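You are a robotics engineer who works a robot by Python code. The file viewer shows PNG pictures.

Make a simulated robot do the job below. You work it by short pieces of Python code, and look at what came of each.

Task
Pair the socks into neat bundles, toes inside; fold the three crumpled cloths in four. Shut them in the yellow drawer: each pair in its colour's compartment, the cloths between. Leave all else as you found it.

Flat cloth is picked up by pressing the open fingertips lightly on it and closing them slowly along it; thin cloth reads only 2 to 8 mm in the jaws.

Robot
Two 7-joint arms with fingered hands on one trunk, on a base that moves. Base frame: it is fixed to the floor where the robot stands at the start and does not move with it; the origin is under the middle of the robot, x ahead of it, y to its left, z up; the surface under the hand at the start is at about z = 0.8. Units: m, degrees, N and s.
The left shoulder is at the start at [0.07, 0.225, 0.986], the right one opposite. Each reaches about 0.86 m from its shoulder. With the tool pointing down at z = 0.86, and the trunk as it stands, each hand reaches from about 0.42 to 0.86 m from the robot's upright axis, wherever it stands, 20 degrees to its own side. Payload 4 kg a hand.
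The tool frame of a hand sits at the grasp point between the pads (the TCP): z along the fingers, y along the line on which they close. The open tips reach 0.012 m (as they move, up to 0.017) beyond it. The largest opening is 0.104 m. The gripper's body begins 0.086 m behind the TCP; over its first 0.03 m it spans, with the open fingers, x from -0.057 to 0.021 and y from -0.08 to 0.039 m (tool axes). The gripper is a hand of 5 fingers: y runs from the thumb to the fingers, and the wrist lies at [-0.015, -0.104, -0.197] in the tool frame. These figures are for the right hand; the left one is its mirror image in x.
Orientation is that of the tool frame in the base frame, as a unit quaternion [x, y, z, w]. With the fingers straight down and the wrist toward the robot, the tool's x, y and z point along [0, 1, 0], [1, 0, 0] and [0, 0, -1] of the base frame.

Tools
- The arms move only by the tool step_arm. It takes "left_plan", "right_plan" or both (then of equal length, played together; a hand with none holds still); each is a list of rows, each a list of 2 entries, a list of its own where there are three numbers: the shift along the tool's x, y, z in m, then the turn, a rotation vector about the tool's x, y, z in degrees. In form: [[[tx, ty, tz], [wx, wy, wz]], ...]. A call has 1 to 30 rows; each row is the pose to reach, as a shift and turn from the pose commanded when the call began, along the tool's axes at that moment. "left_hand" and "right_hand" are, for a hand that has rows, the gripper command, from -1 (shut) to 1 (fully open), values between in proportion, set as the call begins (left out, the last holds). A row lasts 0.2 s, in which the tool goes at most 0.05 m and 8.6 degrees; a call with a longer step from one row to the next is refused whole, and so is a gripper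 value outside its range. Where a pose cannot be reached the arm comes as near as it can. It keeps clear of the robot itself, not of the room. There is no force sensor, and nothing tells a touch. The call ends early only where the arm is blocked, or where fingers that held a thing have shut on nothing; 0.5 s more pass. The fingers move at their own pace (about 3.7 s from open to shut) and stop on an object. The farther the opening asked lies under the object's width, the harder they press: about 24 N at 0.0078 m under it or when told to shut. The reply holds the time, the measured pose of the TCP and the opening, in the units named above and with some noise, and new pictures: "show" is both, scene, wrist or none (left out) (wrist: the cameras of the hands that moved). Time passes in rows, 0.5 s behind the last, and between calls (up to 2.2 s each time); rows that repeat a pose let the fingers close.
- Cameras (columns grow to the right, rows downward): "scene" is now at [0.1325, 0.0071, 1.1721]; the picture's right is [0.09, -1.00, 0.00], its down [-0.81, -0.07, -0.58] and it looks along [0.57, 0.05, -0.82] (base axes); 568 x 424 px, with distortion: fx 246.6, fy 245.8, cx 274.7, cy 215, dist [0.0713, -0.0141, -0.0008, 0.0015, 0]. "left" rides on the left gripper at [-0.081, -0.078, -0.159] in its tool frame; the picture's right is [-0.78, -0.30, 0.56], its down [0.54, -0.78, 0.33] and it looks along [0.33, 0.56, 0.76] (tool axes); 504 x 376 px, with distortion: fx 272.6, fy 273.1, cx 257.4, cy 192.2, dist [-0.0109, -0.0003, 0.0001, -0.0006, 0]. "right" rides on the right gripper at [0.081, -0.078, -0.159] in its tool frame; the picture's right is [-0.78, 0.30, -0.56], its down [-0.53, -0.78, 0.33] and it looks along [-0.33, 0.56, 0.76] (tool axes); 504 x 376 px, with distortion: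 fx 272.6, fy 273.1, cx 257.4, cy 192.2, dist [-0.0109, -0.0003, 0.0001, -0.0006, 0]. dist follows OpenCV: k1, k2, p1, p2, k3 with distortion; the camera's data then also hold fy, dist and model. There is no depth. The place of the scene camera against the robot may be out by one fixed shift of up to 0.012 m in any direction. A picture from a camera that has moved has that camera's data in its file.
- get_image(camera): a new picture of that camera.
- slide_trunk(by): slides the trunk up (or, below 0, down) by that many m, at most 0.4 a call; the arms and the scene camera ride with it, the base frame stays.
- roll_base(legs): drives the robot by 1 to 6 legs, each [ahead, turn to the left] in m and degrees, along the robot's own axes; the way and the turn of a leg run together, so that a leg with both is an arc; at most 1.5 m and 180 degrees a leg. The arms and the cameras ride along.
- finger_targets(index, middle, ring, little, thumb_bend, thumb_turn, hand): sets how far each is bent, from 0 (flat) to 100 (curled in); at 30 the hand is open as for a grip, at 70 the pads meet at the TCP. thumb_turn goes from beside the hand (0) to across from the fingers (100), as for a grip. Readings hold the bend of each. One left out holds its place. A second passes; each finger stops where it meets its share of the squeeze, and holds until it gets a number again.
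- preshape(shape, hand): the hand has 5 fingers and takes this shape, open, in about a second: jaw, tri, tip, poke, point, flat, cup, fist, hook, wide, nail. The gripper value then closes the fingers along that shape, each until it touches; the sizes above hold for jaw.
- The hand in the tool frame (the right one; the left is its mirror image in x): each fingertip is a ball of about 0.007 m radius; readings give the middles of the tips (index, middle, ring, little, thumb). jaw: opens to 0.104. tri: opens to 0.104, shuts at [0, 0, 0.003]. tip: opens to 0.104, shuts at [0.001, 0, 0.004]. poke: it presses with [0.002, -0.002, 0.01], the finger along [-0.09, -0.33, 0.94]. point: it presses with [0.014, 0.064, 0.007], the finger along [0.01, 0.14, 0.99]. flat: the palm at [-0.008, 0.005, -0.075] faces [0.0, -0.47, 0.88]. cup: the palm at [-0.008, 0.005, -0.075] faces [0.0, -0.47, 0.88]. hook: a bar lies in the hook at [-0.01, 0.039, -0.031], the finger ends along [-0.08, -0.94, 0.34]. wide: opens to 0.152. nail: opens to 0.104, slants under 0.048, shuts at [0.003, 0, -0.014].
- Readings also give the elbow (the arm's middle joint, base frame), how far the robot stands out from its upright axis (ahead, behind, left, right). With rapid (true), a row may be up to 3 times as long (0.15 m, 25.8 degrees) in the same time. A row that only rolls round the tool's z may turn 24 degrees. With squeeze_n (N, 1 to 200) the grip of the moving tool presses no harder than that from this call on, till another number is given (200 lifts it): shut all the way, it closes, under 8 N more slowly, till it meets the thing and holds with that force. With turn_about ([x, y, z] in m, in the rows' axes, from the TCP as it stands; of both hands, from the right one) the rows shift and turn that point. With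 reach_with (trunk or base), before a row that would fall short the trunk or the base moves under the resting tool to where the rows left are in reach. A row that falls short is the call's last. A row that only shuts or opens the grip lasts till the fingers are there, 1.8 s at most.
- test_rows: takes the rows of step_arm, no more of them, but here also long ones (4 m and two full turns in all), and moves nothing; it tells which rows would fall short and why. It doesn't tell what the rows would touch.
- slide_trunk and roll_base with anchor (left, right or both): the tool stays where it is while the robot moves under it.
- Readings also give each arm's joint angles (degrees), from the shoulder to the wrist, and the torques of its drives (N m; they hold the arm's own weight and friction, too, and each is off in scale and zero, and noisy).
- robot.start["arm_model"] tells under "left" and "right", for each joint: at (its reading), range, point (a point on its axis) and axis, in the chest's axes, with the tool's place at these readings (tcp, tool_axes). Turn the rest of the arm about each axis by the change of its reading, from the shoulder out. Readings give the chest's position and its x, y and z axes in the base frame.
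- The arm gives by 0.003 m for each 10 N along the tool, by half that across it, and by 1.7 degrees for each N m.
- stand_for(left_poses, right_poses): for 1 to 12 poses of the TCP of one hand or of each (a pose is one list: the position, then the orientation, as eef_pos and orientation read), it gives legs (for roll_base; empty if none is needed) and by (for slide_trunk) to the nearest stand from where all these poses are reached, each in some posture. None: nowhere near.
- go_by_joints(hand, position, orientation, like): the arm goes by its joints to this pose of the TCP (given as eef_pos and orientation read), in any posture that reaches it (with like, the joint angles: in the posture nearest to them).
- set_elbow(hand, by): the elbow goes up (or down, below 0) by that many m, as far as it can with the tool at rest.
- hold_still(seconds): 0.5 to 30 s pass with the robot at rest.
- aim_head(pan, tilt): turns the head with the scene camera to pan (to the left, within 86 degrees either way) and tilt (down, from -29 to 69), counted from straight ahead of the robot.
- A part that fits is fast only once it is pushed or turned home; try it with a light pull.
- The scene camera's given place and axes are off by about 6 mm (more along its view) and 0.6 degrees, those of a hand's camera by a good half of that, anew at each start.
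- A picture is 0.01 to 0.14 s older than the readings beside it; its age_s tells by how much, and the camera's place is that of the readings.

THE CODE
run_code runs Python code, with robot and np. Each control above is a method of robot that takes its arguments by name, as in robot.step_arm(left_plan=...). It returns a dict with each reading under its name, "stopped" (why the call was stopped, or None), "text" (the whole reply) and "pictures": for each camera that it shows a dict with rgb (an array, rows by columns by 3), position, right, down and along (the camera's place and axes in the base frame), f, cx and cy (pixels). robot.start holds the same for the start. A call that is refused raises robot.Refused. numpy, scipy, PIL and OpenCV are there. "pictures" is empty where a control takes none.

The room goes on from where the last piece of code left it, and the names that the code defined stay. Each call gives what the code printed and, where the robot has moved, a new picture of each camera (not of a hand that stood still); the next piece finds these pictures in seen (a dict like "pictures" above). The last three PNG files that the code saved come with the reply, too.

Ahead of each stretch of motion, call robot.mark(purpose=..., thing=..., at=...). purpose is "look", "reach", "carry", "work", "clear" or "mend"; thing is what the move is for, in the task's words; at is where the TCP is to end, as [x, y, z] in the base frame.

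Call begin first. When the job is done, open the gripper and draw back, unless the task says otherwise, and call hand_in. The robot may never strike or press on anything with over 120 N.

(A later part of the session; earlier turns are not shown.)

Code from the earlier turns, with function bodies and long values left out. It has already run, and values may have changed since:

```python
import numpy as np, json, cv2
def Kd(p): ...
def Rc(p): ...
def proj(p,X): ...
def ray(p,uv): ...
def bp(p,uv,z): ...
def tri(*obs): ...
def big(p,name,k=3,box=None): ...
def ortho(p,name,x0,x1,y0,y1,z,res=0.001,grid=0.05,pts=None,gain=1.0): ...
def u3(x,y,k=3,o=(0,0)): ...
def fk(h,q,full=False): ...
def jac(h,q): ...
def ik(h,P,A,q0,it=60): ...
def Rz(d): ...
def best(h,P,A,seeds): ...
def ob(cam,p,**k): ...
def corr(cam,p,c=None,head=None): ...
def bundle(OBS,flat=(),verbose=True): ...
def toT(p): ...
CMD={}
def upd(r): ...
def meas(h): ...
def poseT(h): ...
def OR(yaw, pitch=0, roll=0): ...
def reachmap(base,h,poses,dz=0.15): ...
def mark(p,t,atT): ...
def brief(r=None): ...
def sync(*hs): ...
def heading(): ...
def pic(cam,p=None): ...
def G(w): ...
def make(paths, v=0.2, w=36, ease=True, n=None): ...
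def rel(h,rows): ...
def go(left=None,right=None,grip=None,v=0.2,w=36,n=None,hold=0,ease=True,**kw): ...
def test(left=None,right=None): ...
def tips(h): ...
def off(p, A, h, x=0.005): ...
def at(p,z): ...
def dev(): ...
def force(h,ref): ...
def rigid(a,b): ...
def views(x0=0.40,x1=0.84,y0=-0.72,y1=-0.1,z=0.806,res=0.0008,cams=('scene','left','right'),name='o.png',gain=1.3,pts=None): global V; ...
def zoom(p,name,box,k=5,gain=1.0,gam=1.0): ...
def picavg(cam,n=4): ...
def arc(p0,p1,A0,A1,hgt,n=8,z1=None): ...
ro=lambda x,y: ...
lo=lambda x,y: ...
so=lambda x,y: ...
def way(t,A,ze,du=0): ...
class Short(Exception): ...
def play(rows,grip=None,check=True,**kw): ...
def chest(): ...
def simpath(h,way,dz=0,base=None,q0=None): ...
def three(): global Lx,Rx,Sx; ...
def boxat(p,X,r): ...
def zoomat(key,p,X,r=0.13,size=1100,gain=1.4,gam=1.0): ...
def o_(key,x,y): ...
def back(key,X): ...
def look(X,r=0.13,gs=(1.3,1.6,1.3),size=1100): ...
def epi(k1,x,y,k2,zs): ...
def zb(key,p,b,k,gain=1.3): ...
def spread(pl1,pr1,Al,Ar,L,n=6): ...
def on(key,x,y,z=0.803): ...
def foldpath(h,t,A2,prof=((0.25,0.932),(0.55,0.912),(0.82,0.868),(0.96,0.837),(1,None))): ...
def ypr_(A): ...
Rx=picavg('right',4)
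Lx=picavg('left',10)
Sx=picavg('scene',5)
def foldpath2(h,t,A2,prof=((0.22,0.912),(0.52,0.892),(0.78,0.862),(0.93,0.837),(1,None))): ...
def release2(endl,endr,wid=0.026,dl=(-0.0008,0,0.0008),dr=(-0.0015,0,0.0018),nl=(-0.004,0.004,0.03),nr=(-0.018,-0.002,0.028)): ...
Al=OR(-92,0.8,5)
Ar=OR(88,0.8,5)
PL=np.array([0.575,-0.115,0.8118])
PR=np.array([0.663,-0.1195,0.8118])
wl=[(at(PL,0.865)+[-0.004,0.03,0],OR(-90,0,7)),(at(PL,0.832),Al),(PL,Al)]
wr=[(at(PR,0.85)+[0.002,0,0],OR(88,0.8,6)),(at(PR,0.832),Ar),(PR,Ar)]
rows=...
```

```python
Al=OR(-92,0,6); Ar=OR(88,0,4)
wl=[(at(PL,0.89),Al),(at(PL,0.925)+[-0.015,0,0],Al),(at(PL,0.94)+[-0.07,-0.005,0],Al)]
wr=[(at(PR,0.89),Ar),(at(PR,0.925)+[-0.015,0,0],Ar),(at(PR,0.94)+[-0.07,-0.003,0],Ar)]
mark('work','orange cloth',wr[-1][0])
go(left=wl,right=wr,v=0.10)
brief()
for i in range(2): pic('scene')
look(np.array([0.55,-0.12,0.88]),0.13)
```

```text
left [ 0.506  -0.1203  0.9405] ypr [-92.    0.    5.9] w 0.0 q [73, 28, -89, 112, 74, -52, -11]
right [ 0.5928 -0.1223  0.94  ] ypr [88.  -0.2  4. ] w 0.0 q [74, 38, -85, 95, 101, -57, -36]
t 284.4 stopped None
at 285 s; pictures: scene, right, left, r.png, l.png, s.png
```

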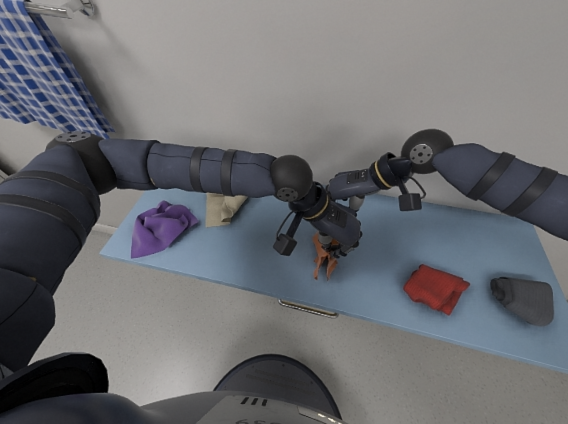

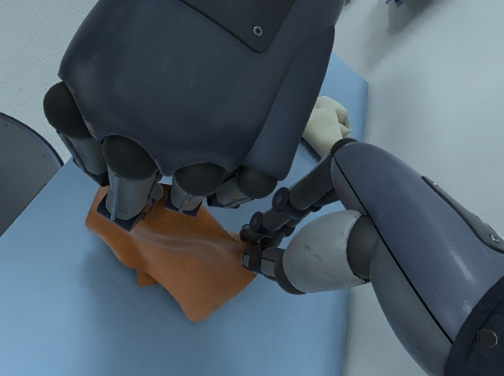

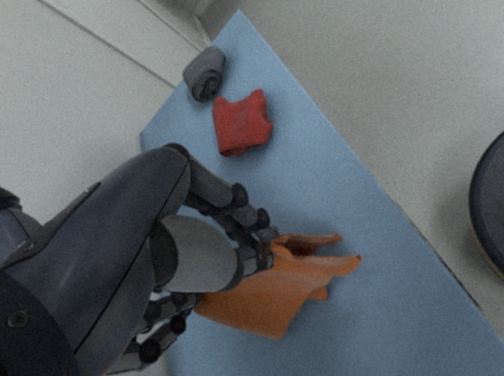

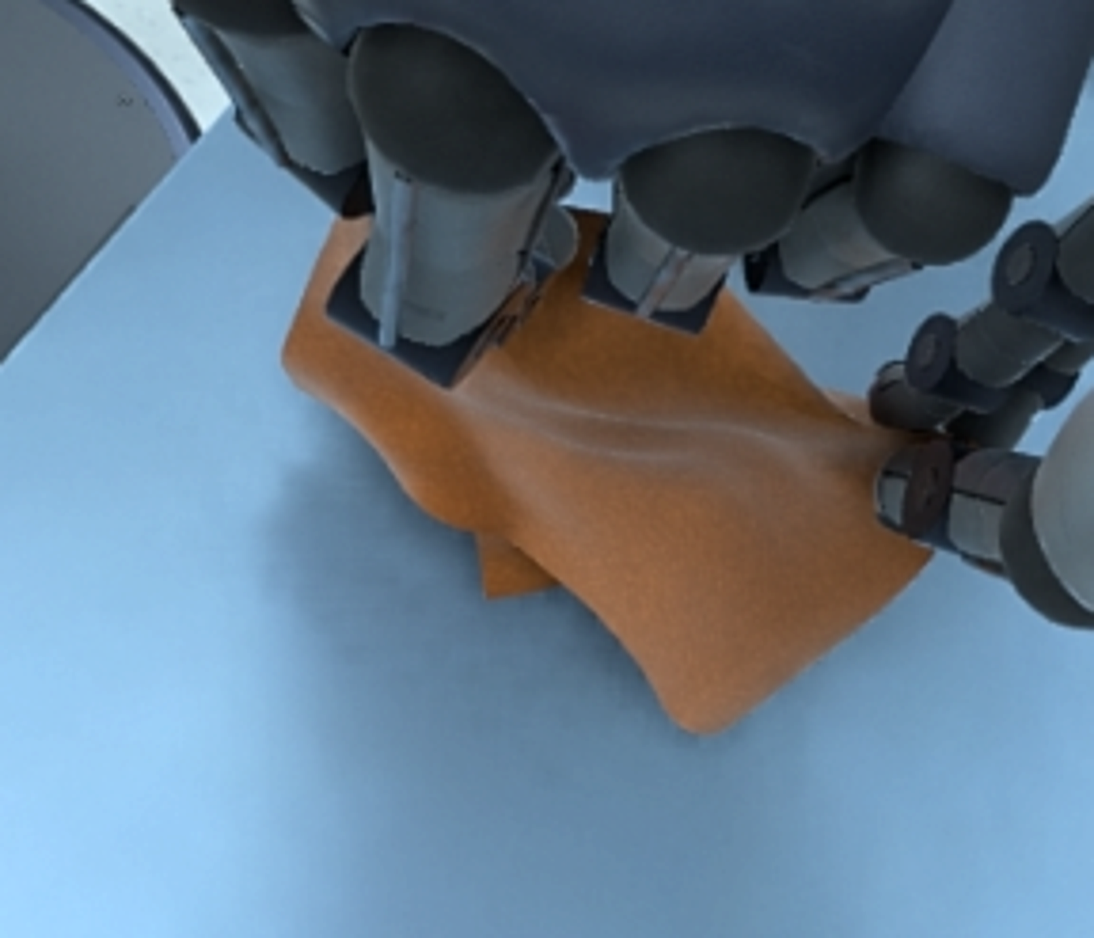

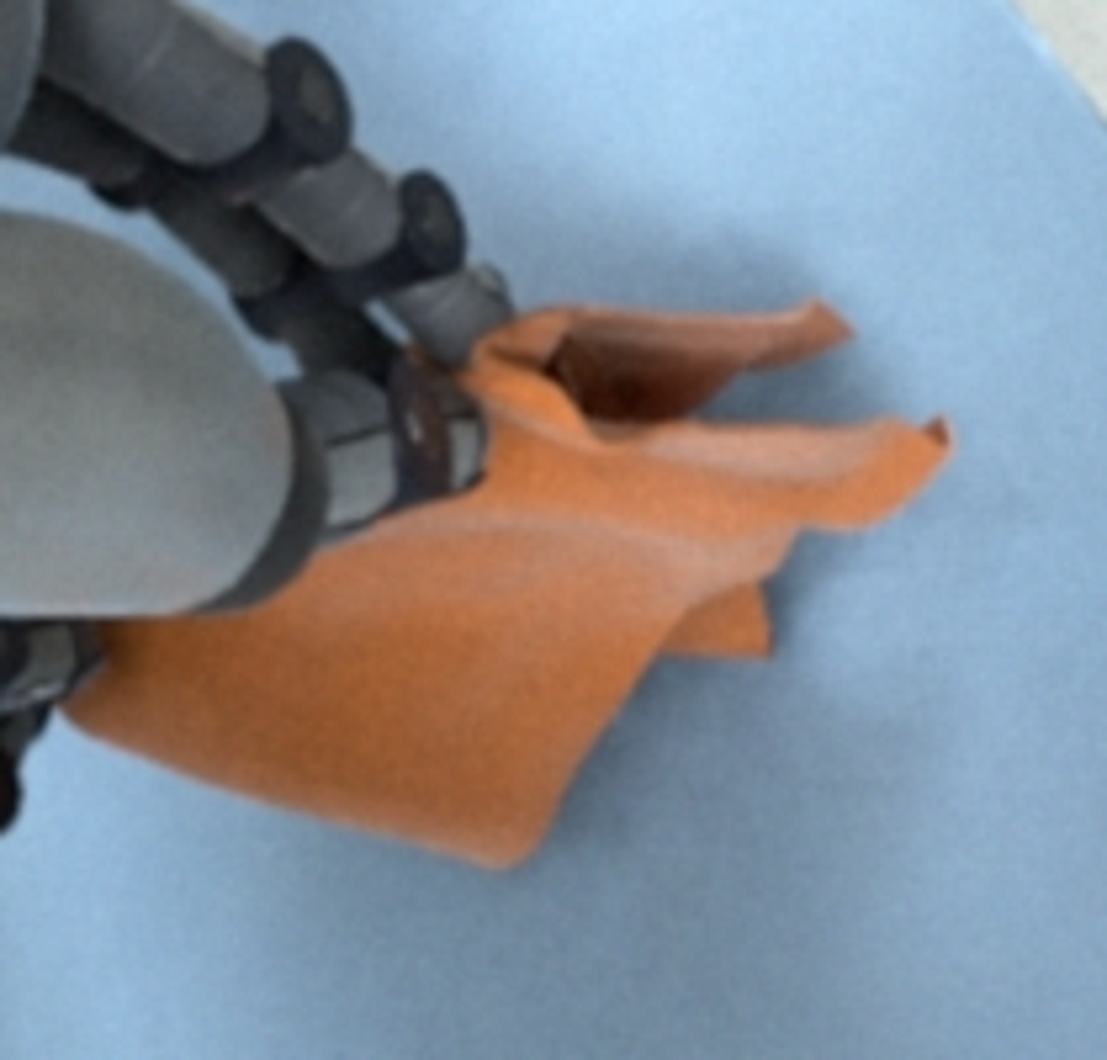

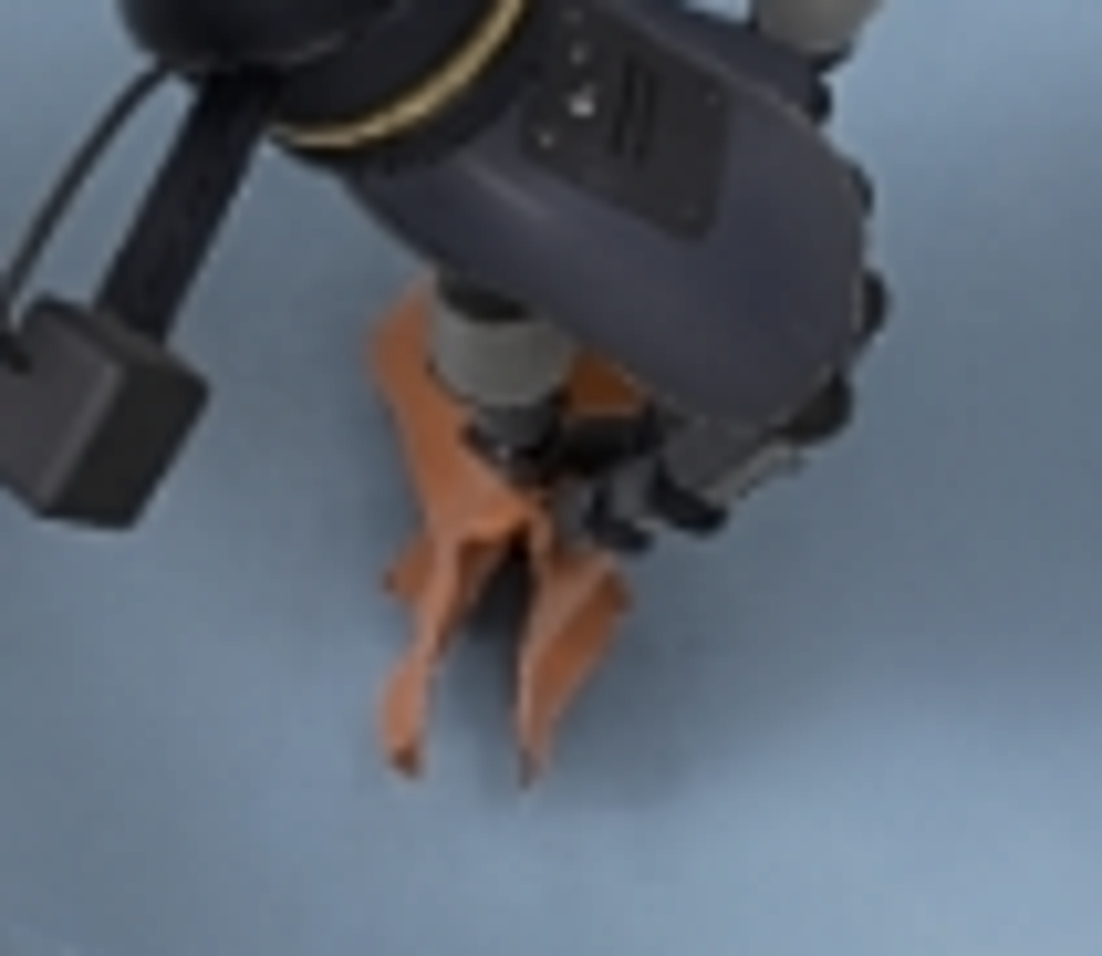

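```python
print('inner L',tri(o_('l',770,656),o_('s',386,585)))
print('inner R',tri(o_('r',485,597),o_('s',630,600)))
print('outer L',tri(o_('l',945,420),o_('s',415,778)))
print('outer R',tri(o_('l',855,332),o_('s',528,785)))
print('tube L',tri(o_('l',510,868),o_('s',370,345)))
epi('r',700,735,'ls',[0.82,0.83,0.84])
epi('r',283,362,'ls',[0.82,0.83,0.84])
zoomat('a',Lx,np.array([0.50,-0.12,0.88]),0.07,1000,2.2)
```

```text
inner L (array([ 0.5441, -0.0958,  0.7902]), [0.0001, 0.0001])
inner R (array([ 0.5477, -0.1577,  0.8043]), [0.0012, 0.0012])
outer L (array([ 0.4751, -0.1068,  0.8348]), [0.0001, 0.0001])
outer R (array([ 0.4861, -0.1345,  0.8185]), [0.0006, 0.0006])
tube L (array([ 0.5934, -0.0781,  0.8316]), [0.002, 0.002])
[ 0.609 -0.172  0.82 ] [('l', [352.0, 469.0]), ('s', [720.0, 383.0])]
[ 0.606 -0.173  0.83 ] [('l', [332.0, 455.0]), ('s', [732.0, 376.0])]
[ 0.603 -0.174  0.84 ] [('l', [311.0, 441.0]), ('s', [744.0, 368.0])]
[ 0.478 -0.13   0.82 ] [('l', [897.0, 328.0]), ('s', [504.0, 813.0])]
[ 0.479 -0.132  0.83 ] [('l', [863.0, 313.0]), ('s', [522.0, 794.0])]
[ 0.481 -0.135  0.84 ] [('l', [828.0, 297.0]), ('s', [541.0, 775.0])]
at 285 s; pictures: a.png
```

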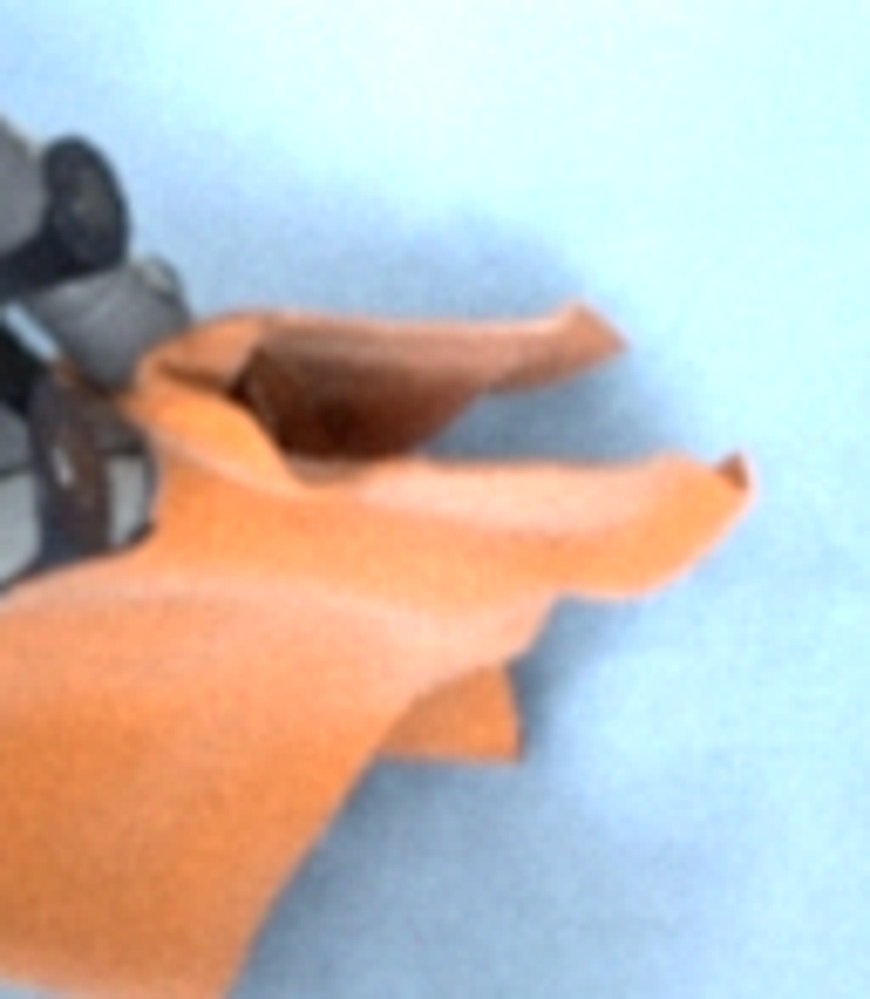

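```python
F=np.array([0.60,-0.1225,1.0]); Lr=0.087
def tilt(a,F=F,ar=None):
    return (F+[-Lr*np.cos(np.radians(a)),0.003,-Lr*np.sin(np.radians(a))],OR(-92,0,6+a)),(F.copy(),OR(88,0,4-(a*0.7 if ar is None else ar)))
F1=np.array([0.597,-0.1225,0.975])
a1,b1=tilt(20,F1); a2,b2=tilt(45)
test(left=[a1,a2],right=[b1,b2]); print(simpath('left',[a1,a2]),simpath('right',[b1,b2]))
print('left cam',a2[0]+a2[1]@[-0.081,-0.078,-0.159])
mark('mend','orange cloth',a2[0])
go(left=[a1,a2],right=[b1,b2],v=0.08,w=28)
brief()
for i in range(2): pic('scene')
look(np.array([0.57,-0.12,0.92]),0.12)
```

```text
every row is in reach
left fingertips at the last pose, as now bent (base frame): [[0.55, 0.01, 0.929], [0.562, 0.012, 0.943], [0.516, 0.012, 0.999], [0.52, 0.014, 1.011], [0.554, 0.023, 0.938]]
right fingertips at the last pose, as now bent (base frame): [[0.606, 0.026, 0.993], [0.621, 0.032, 1.0], [0.604, 0.02, 1.07], [0.613, 0.021, 1.079], [0.616, 0.015, 0.997]]
[(0, [71, 29, -92, 123, 44, -53, 1]), (0, [61, 30, -96, 126, 4, -56, 5])] [(0, [78, 42, -86, 107, 87, -51, -27]), (0, [80, 46, -88, 119, 63, -47, -15])]
left cam [ 0.36676904 -0.03545612  0.97559483]
left [ 0.5385 -0.1195  0.9385] ypr [-92.    0.1  51.1] w 0.0 q [60, 30, -95, 126, 4, -56, 3]
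right [ 0.6    -0.1225  0.9999] ypr [ 88.    0.1 -27.6] w 0.0 q [78, 46, -87, 119, 63, -48, -15]
t 287.3 stopped None
at 288 s; pictures: scene, right, left, r.png, l.png, s.png
```

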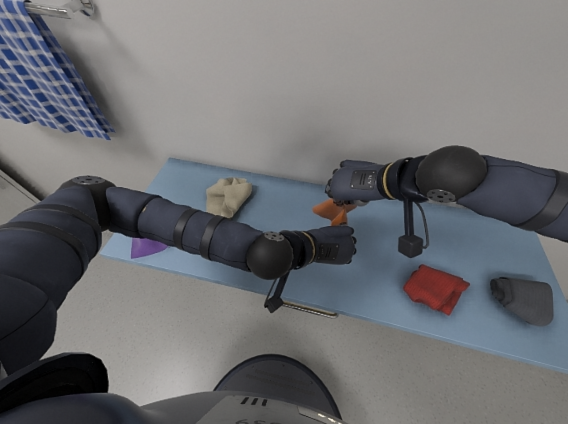

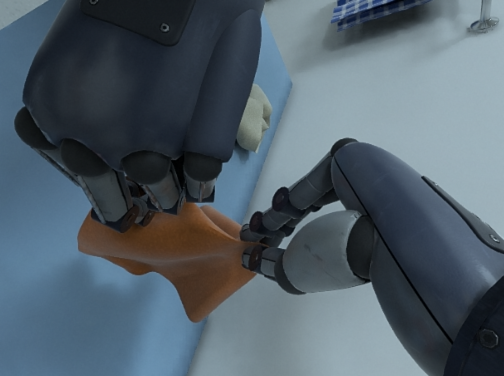

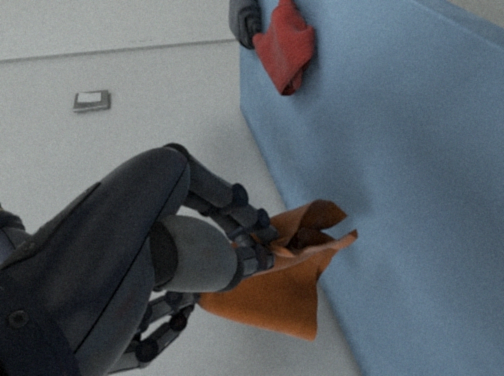

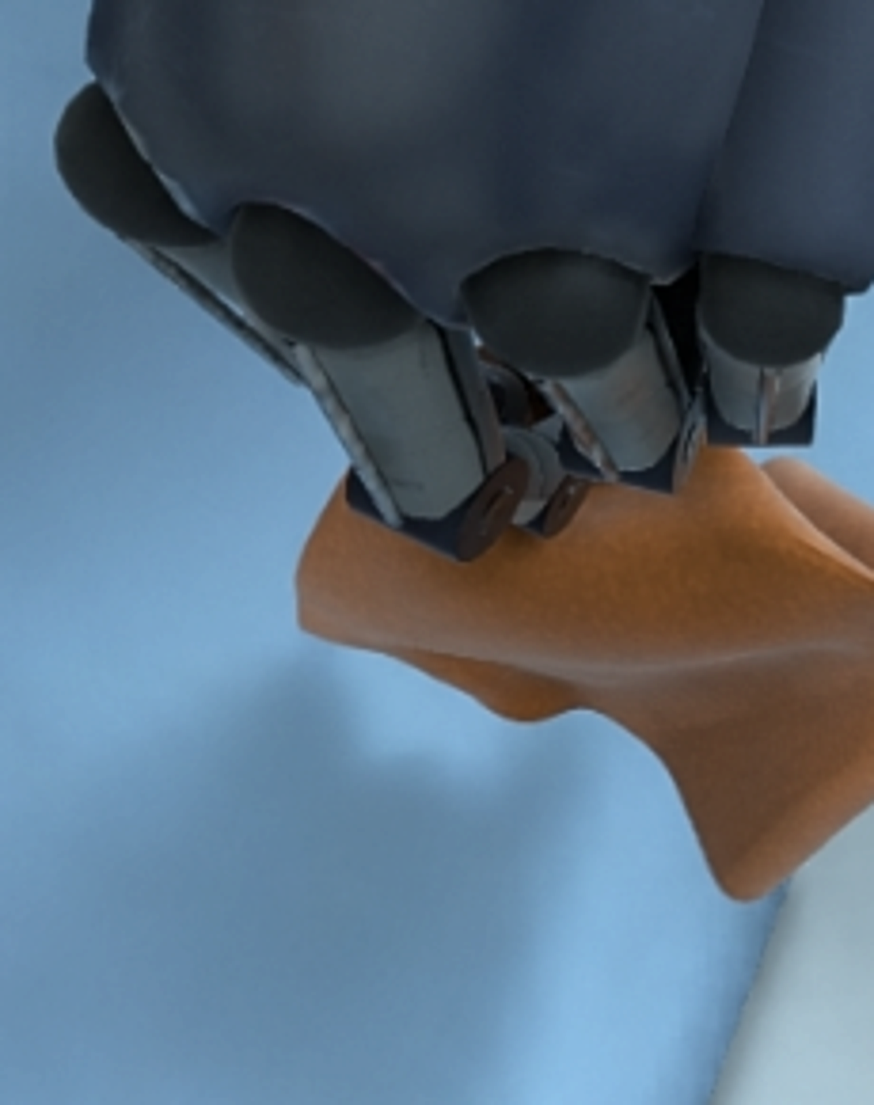

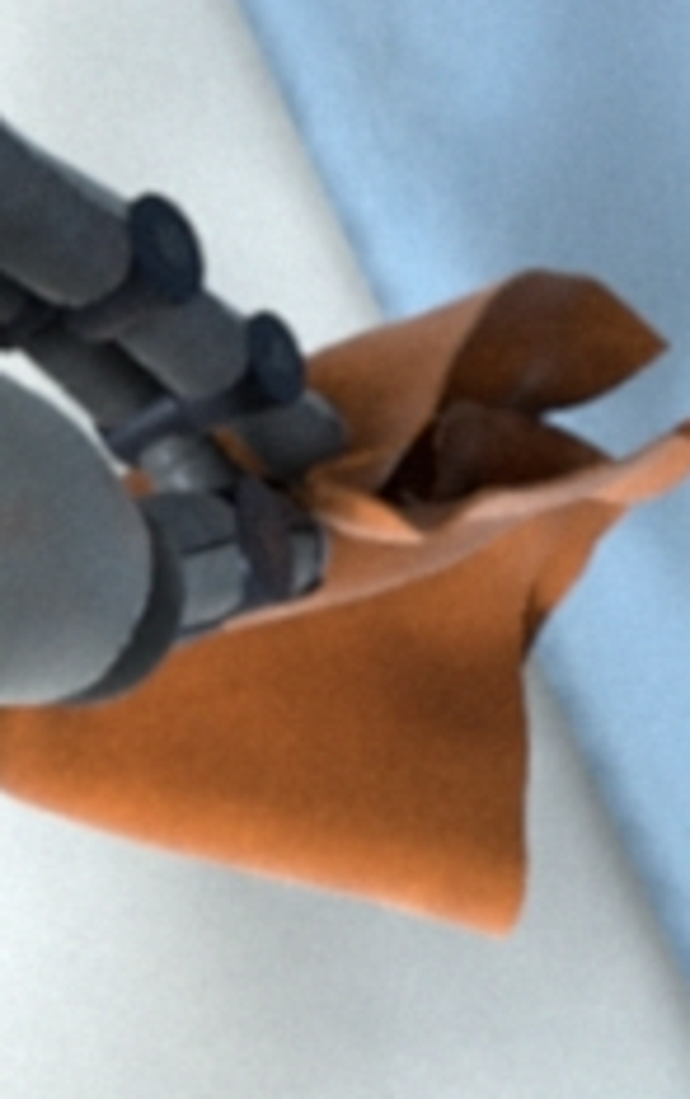

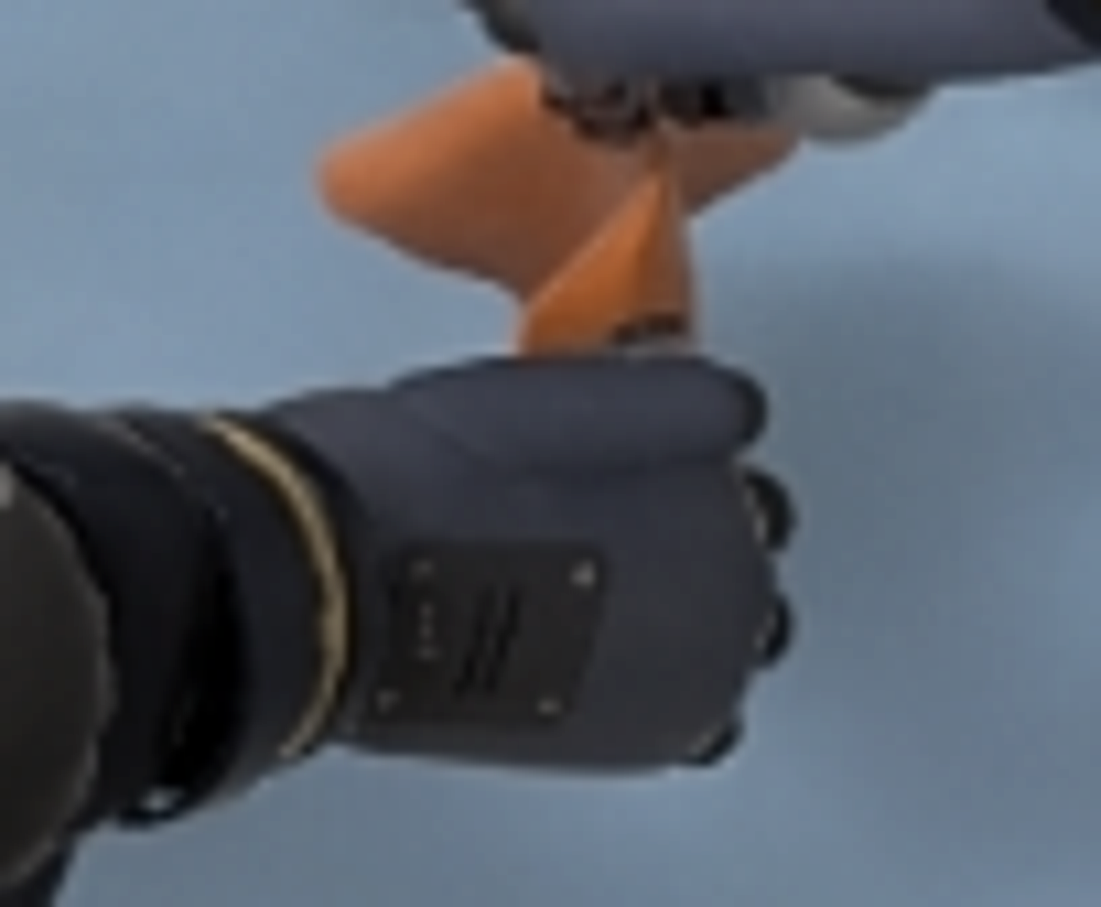

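```python
pl,Al=CMD['left']; pr,Ar=CMD['right']
wl=[(pl+[0,0,0.02],OR(-92,0,45)),((0.56,-0.09,1.03),OR(-65,0,10)),((0.60,-0.07,1.11),OR(-15,0,-42))]
wr=[(pr+[0.004,-0.004,0.04],Ar),((0.61,-0.23,1.05),OR(65,5,-5)),((0.58,-0.27,0.99),OR(40,8,20))]
test(left=wl,right=wr); print(simpath('left',wl),simpath('right',wr))
```

```text
every row is in reach
left fingertips at the last pose, as now bent (base frame): [[0.603, 0.068, 1.113], [0.602, 0.08, 1.1], [0.595, 0.139, 1.142], [0.595, 0.151, 1.137], [0.591, 0.076, 1.106]]
right fingertips at the last pose, as now bent (base frame): [[0.621, -0.116, 0.989], [0.636, -0.122, 0.983], [0.658, -0.158, 1.043], [0.668, -0.166, 1.042], [0.621, -0.13, 0.985]]
[(0, [65, 30, -93, 127, 17, -57, 3]), (0, [76, 29, -76, 117, 61, -69, 18]), (0, [64, 40, -56, 115, 70, -60, 66])] [(0, [83, 46, -85, 120, 70, -50, -17]), (0, [82, 61, -80, 113, 92, -52, -14]), (0, [70, 72, -81, 113, 103, -38, -5])]
at 288 s; pictures: scene
```

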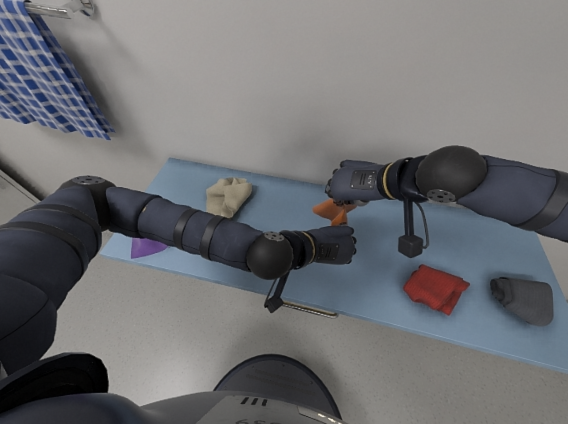

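```python
def chain(pre,paths,**kw):
    save=dict(CMD)
    for h in pre: CMD[h]=pre[h][-1]
    r2=make(paths,**kw); CMD.update(save)
    return {h:pre[h]+r2[h] for h in pre}
pre={'left':[(pl+[0,0,0.004*k],Al) for k in range(1,5)],'right':[(pr+[0,0,0.004*k],Ar) for k in range(1,5)]}
wl[0]=(pl+[0,0,0.03],OR(-92,0,45)); wr[0]=(pr+[0.006,-0.006,0.055],Ar)
mark('mend','orange cloth',wl[-1][0])
play(chain(pre,{'left':wl,'right':wr},v=0.16,w=38),{'right':0.05})
brief()
for i in range(4): pic('scene')
look(np.array([0.60,-0.09,0.98]),0.17)
```

```text
left [ 0.6009 -0.0696  1.1106] ypr [-15.   -0.1 -42.1] w 0.0 q [64, 39, -56, 115, 70, -60, 66]
right [ 0.5803 -0.2705  0.9897] ypr [40.1  7.9 20. ] w 0.0502 q [70, 72, -82, 113, 104, -38, -5]
t 292.9 stopped None
at 295 s; pictures: scene, right, left, r.png, l.png, s.png
```

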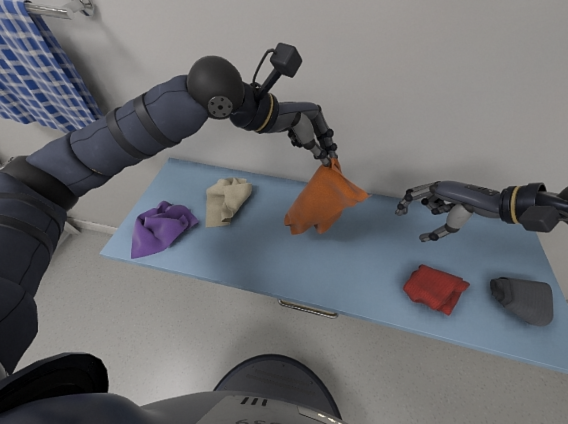

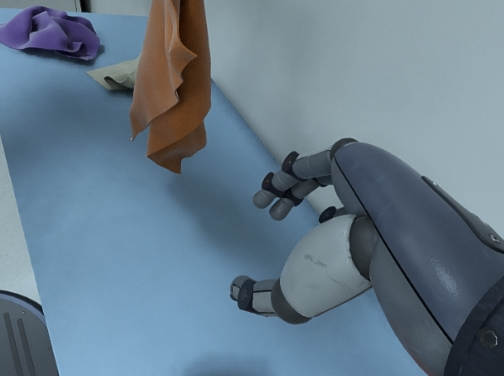

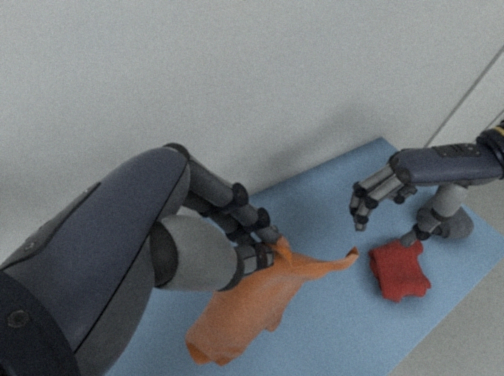

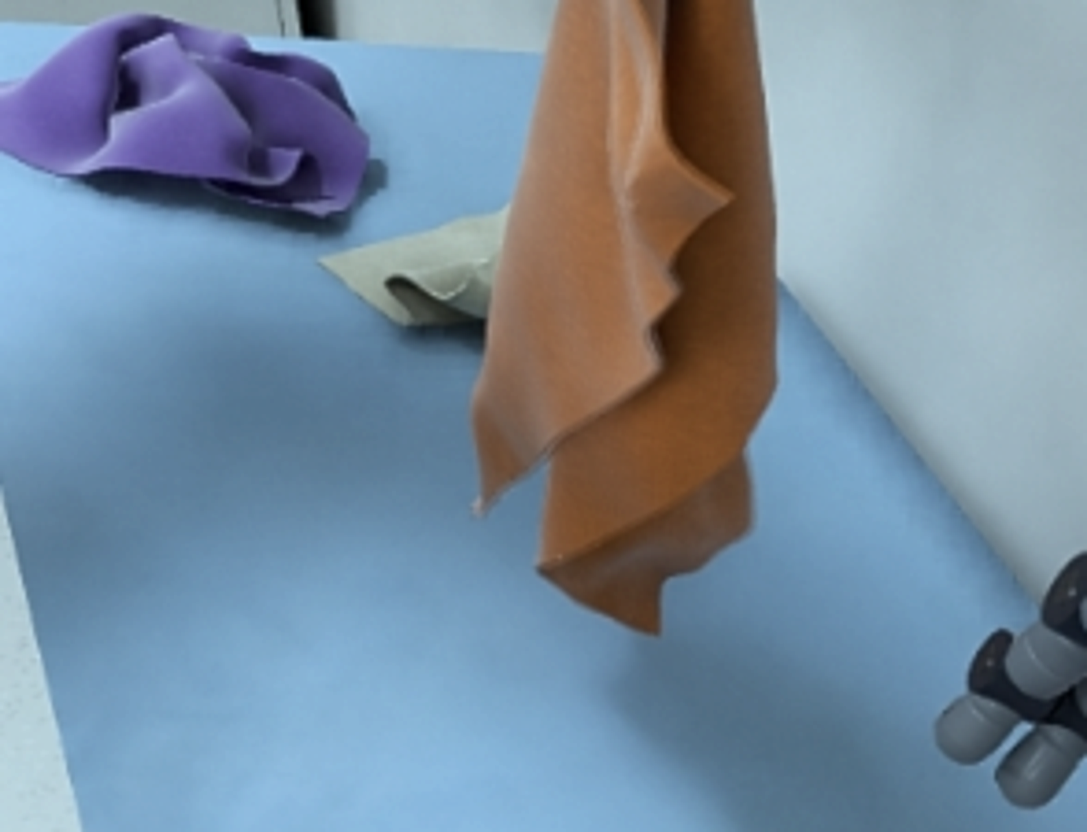

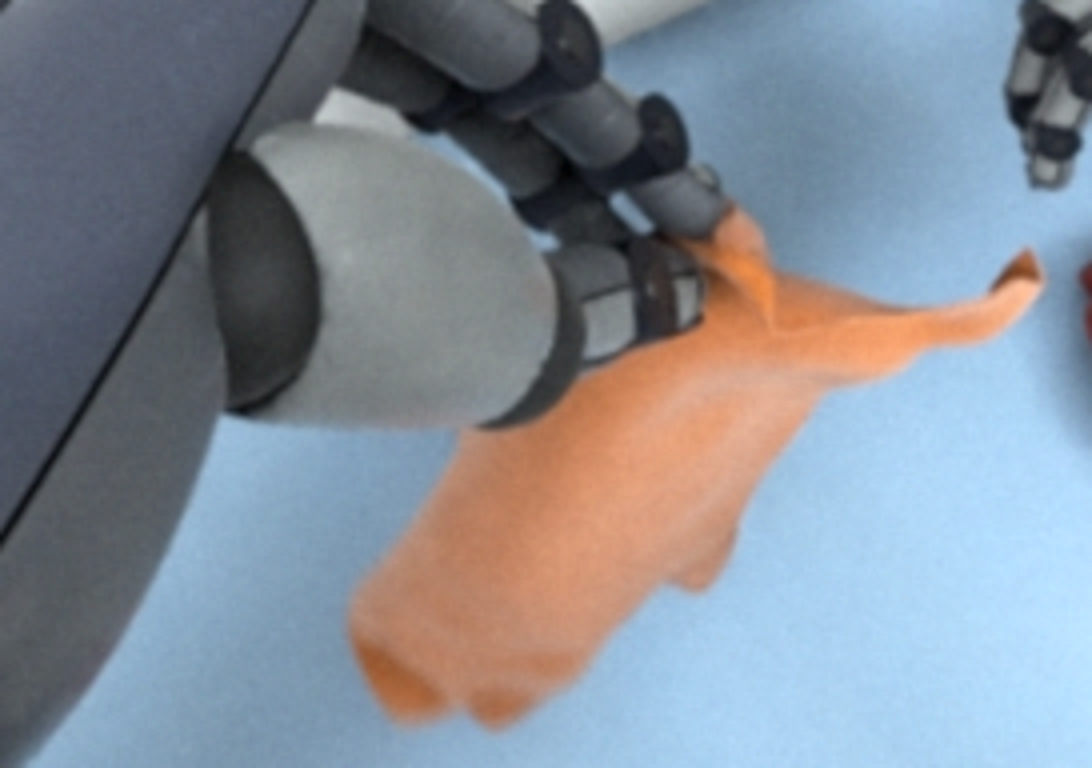

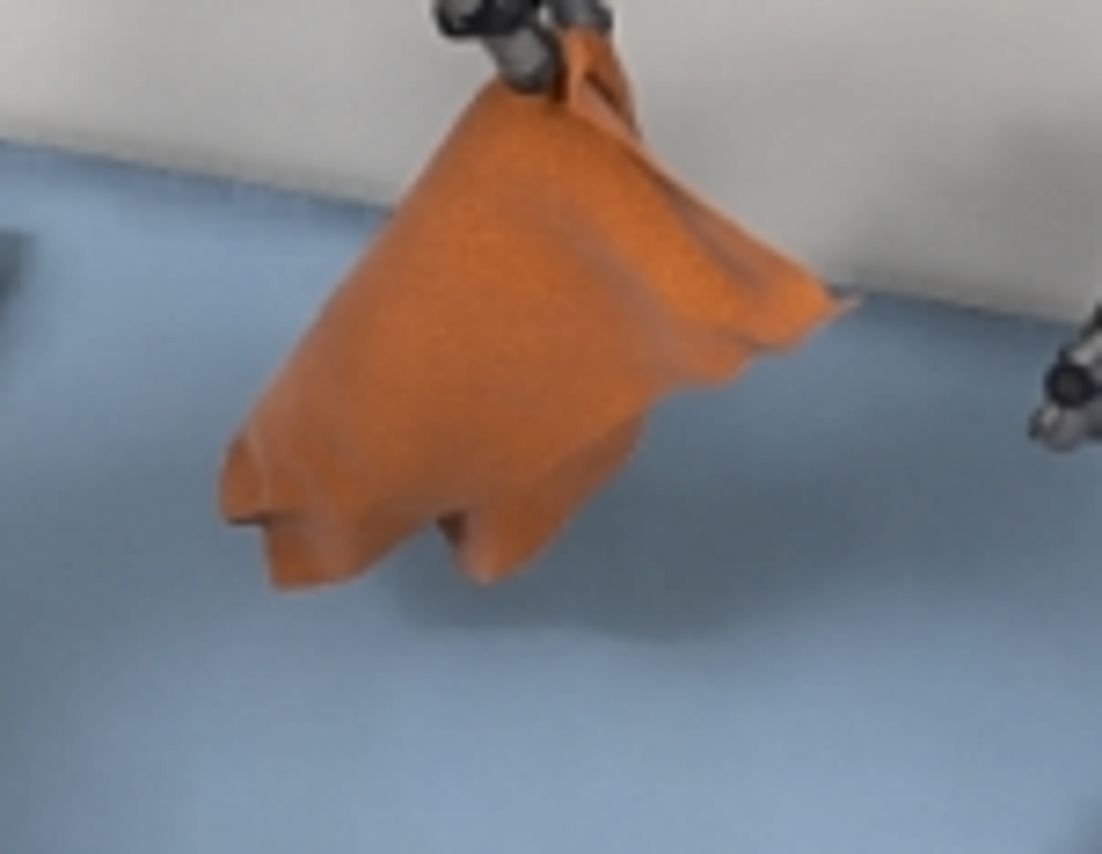

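```python
M=CMD['left'][0]
X,_=tri(o_('l',1030,252),o_('s',860,298),o_('r',732,198)); print('front corner',X,_,np.linalg.norm(X-M))
for nm,(x,y),zs in [('A',(540,570),[0.84,0.85,0.86,0.87,0.88]),('B',(658,635),[0.82,0.83,0.84,0.85]),('C',(480,515),[0.84,0.85,0.86,0.87]),('D',(778,385),[0.88,0.9,0.92,0.94,0.96]),('E',(658,372),[0.92,0.94,0.96,0.98])]:
    print(nm); epi('r',x,y,'ls',zs)
zb('a',Rx,(100,0,260,190),6,1.7)
```

```text
front corner [ 0.5732 -0.1646  1.0643] [0.0021, 0.0004, 0.0025] 0.10842458208358483
A
[ 0.587 -0.038  0.84 ] [('l', [504.0, 658.0]), ('s', [318.0, 591.0])]
[ 0.584 -0.046  0.85 ] [('l', [531.0, 647.0]), ('s', [342.0, 590.0])]
[ 0.581 -0.055  0.86 ] [('l', [559.0, 636.0]), ('s', [367.0, 588.0])]
[ 0.578 -0.064  0.87 ] [('l', [588.0, 625.0]), ('s', [393.0, 586.0])]
[ 0.575 -0.073  0.88 ] [('l', [618.0, 613.0]), ('s', [420.0, 584.0])]
B
[ 0.625 -0.068  0.82 ] [('l', [526.0, 529.0]), ('s', [407.0, 554.0])]
[ 0.621 -0.075  0.83 ] [('l', [549.0, 522.0]), ('s', [427.0, 553.0])]
[ 0.616 -0.083  0.84 ] [('l', [572.0, 515.0]), ('s', [448.0, 552.0])]
[ 0.612 -0.09   0.85 ] [('l', [597.0, 507.0]), ('s', [471.0, 551.0])]
C
[ 0.576 -0.003  0.84 ] [('l', [428.0, 751.0]), ('s', [221.0, 597.0])]
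[ 0.573 -0.013  0.85 ] [('l', [458.0, 738.0]), ('s', [247.0, 595.0])]
[ 0.57  -0.023  0.86 ] [('l', [488.0, 725.0]), ('s', [273.0, 593.0])]
[ 0.568 -0.033  0.87 ] [('l', [520.0, 711.0]), ('s', [301.0, 592.0])]
D
[0.708 0.004 0.88 ] [('l', [246.0, 387.0]), ('s', [279.0, 267.0])]
[ 0.691 -0.02   0.9  ] [('l', [318.0, 373.0]), ('s', [334.0, 275.0])]
[ 0.675 -0.043  0.92 ] [('l', [397.0, 358.0]), ('s', [394.0, 283.0])]
[ 0.659 -0.067  0.94 ] [('l', [481.0, 341.0]), ('s', [460.0, 292.0])]
[ 0.643 -0.09   0.96 ] [('l', [572.0, 323.0]), ('s', [532.0, 301.0])]
E
[ 0.634 -0.028  0.92 ] [('l', [409.0, 493.0]), ('s', [333.0, 362.0])]
[ 0.621 -0.053  0.94 ] [('l', [498.0, 468.0]), ('s', [404.0, 367.0])]
[ 0.609 -0.078  0.96 ] [('l', [595.0, 441.0]), ('s', [480.0, 373.0])]
[ 0.596 -0.102  0.98 ] [('l', [698.0, 412.0]), ('s', [565.0, 380.0])]
at 295 s; pictures: a.png
```

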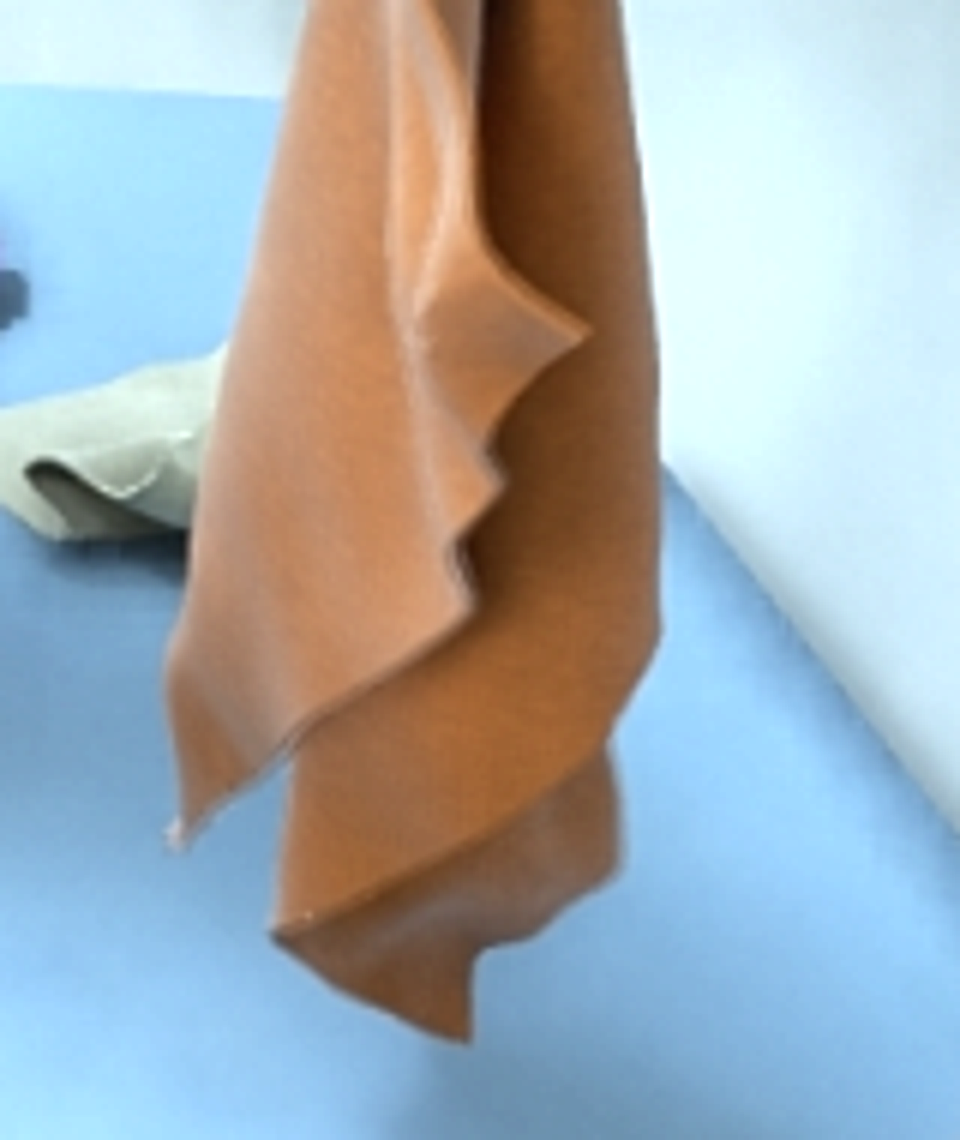

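```python
epi('r',668,145,'ls',[1.065,1.07,1.075,1.08,1.085])
epi('r',672,268,'ls',[1.03,1.035,1.04,1.045,1.05])
epi('r',630,185,'ls',[1.05,1.055,1.06,1.065])
P=np.array([0.563,-0.149,1.058]); A=OR(12,3,55)
test(right=[(P+[0.005,-0.05,0.01],A),(P,A)]); print(simpath('right',[(P+[0.005,-0.05,0.01],A),(P,A)]))
zoomat('a',Lx,P,0.04,700,1.6); zoomat('b',Sx,P,0.04,700,1.5)
```

```text
[ 0.571 -0.148  1.065] [('l', [982.0, 281.0]), ('s', [795.0, 288.0])]
[ 0.567 -0.157  1.07 ] [('l', [1034.0, 268.0]), ('s', [839.0, 296.0])]
[ 0.562 -0.167  1.075] [('l', [1088.0, 256.0]), ('s', [885.0, 304.0])]
[ 0.557 -0.177  1.08 ] [('l', [1142.0, 243.0]), ('s', [932.0, 312.0])]
[ 0.553 -0.186  1.085] [('l', [1197.0, 230.0]), ('s', [981.0, 320.0])]
[ 0.583 -0.131  1.03 ] [('l', [854.0, 334.0]), ('s', [698.0, 329.0])]
[ 0.579 -0.139  1.035] [('l', [892.0, 325.0]), ('s', [730.0, 333.0])]
[ 0.575 -0.146  1.04 ] [('l', [931.0, 315.0]), ('s', [762.0, 337.0])]
[ 0.571 -0.154  1.045] [('l', [970.0, 305.0]), ('s', [796.0, 341.0])]
[ 0.568 -0.162  1.05 ] [('l', [1011.0, 295.0]), ('s', [831.0, 345.0])]
[ 0.571 -0.134  1.05 ] [('l', [917.0, 337.0]), ('s', [725.0, 317.0])]
[ 0.567 -0.143  1.055] [('l', [964.0, 325.0]), ('s', [764.0, 322.0])]
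[ 0.563 -0.152  1.06 ] [('l', [1011.0, 312.0]), ('s', [804.0, 328.0])]
[ 0.559 -0.161  1.065] [('l', [1059.0, 299.0]), ('s', [845.0, 333.0])]
every row is in reach
right fingertips at the last pose, as now bent (base frame): [[0.607, 0.013, 1.065], [0.612, 0.004, 1.05], [0.601, -0.065, 1.069], [0.606, -0.076, 1.063], [0.552, -0.021, 1.055]]
[(0, [72, 74, -85, 123, 101, -20, 41]), (0, [74, 67, -89, 125, 71, -18, 71])]
at 295 s; pictures: scene, a.png, b.png
```

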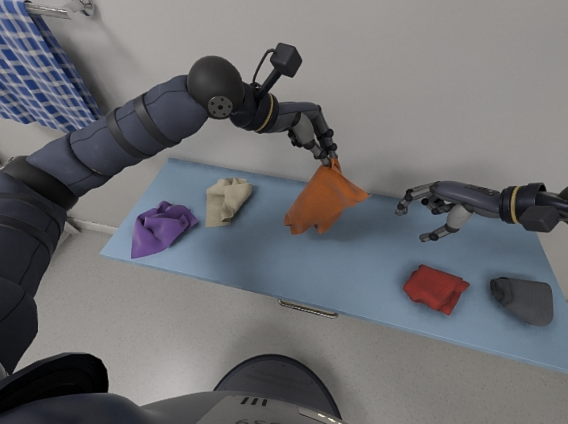

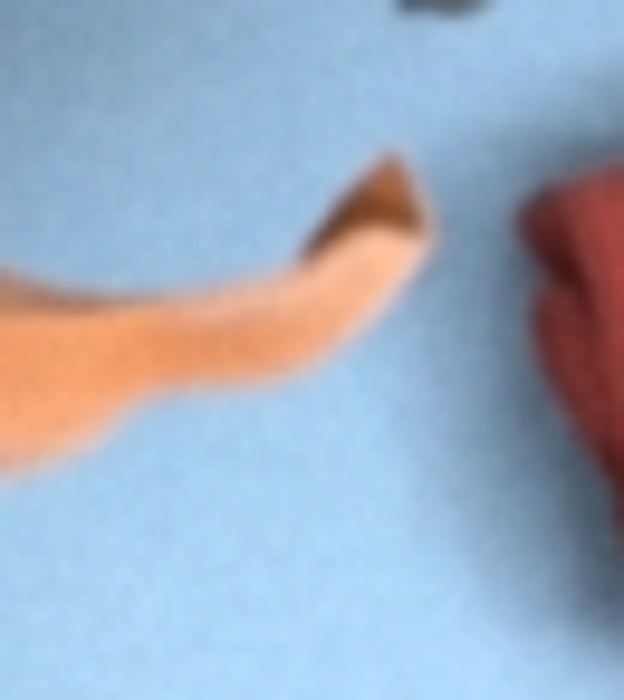

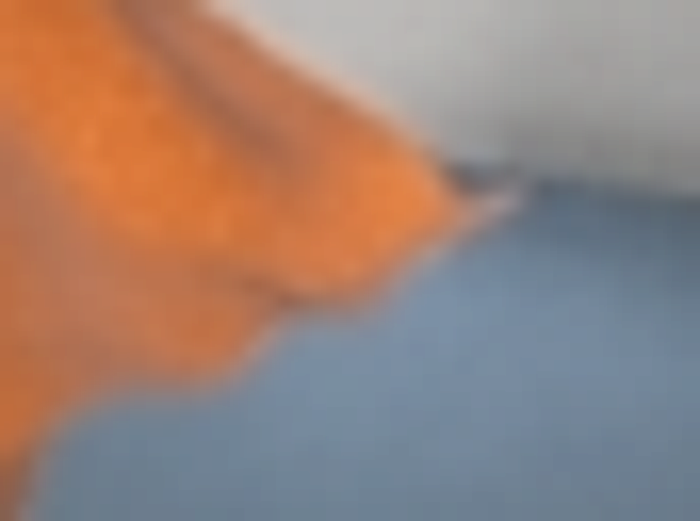

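```python
P=np.array([0.568,-0.149,1.059]); A=OR(10,3,58)
mark('mend','orange cloth',P)
go(right=[(P+[0.006,-0.045,0.0],OR(12,3,56)),(P,A)],grip={'right':0.036},v=0.13)
three(); zoomat('r',Rx,P,0.06,800,1.6); zoomat('l',Lx,P,0.06,800,1.7); zoomat('s',Sx,P,0.06,800,1.5)
```

```text
at 298 s; pictures: scene, right, r.png, l.png, s.png
```

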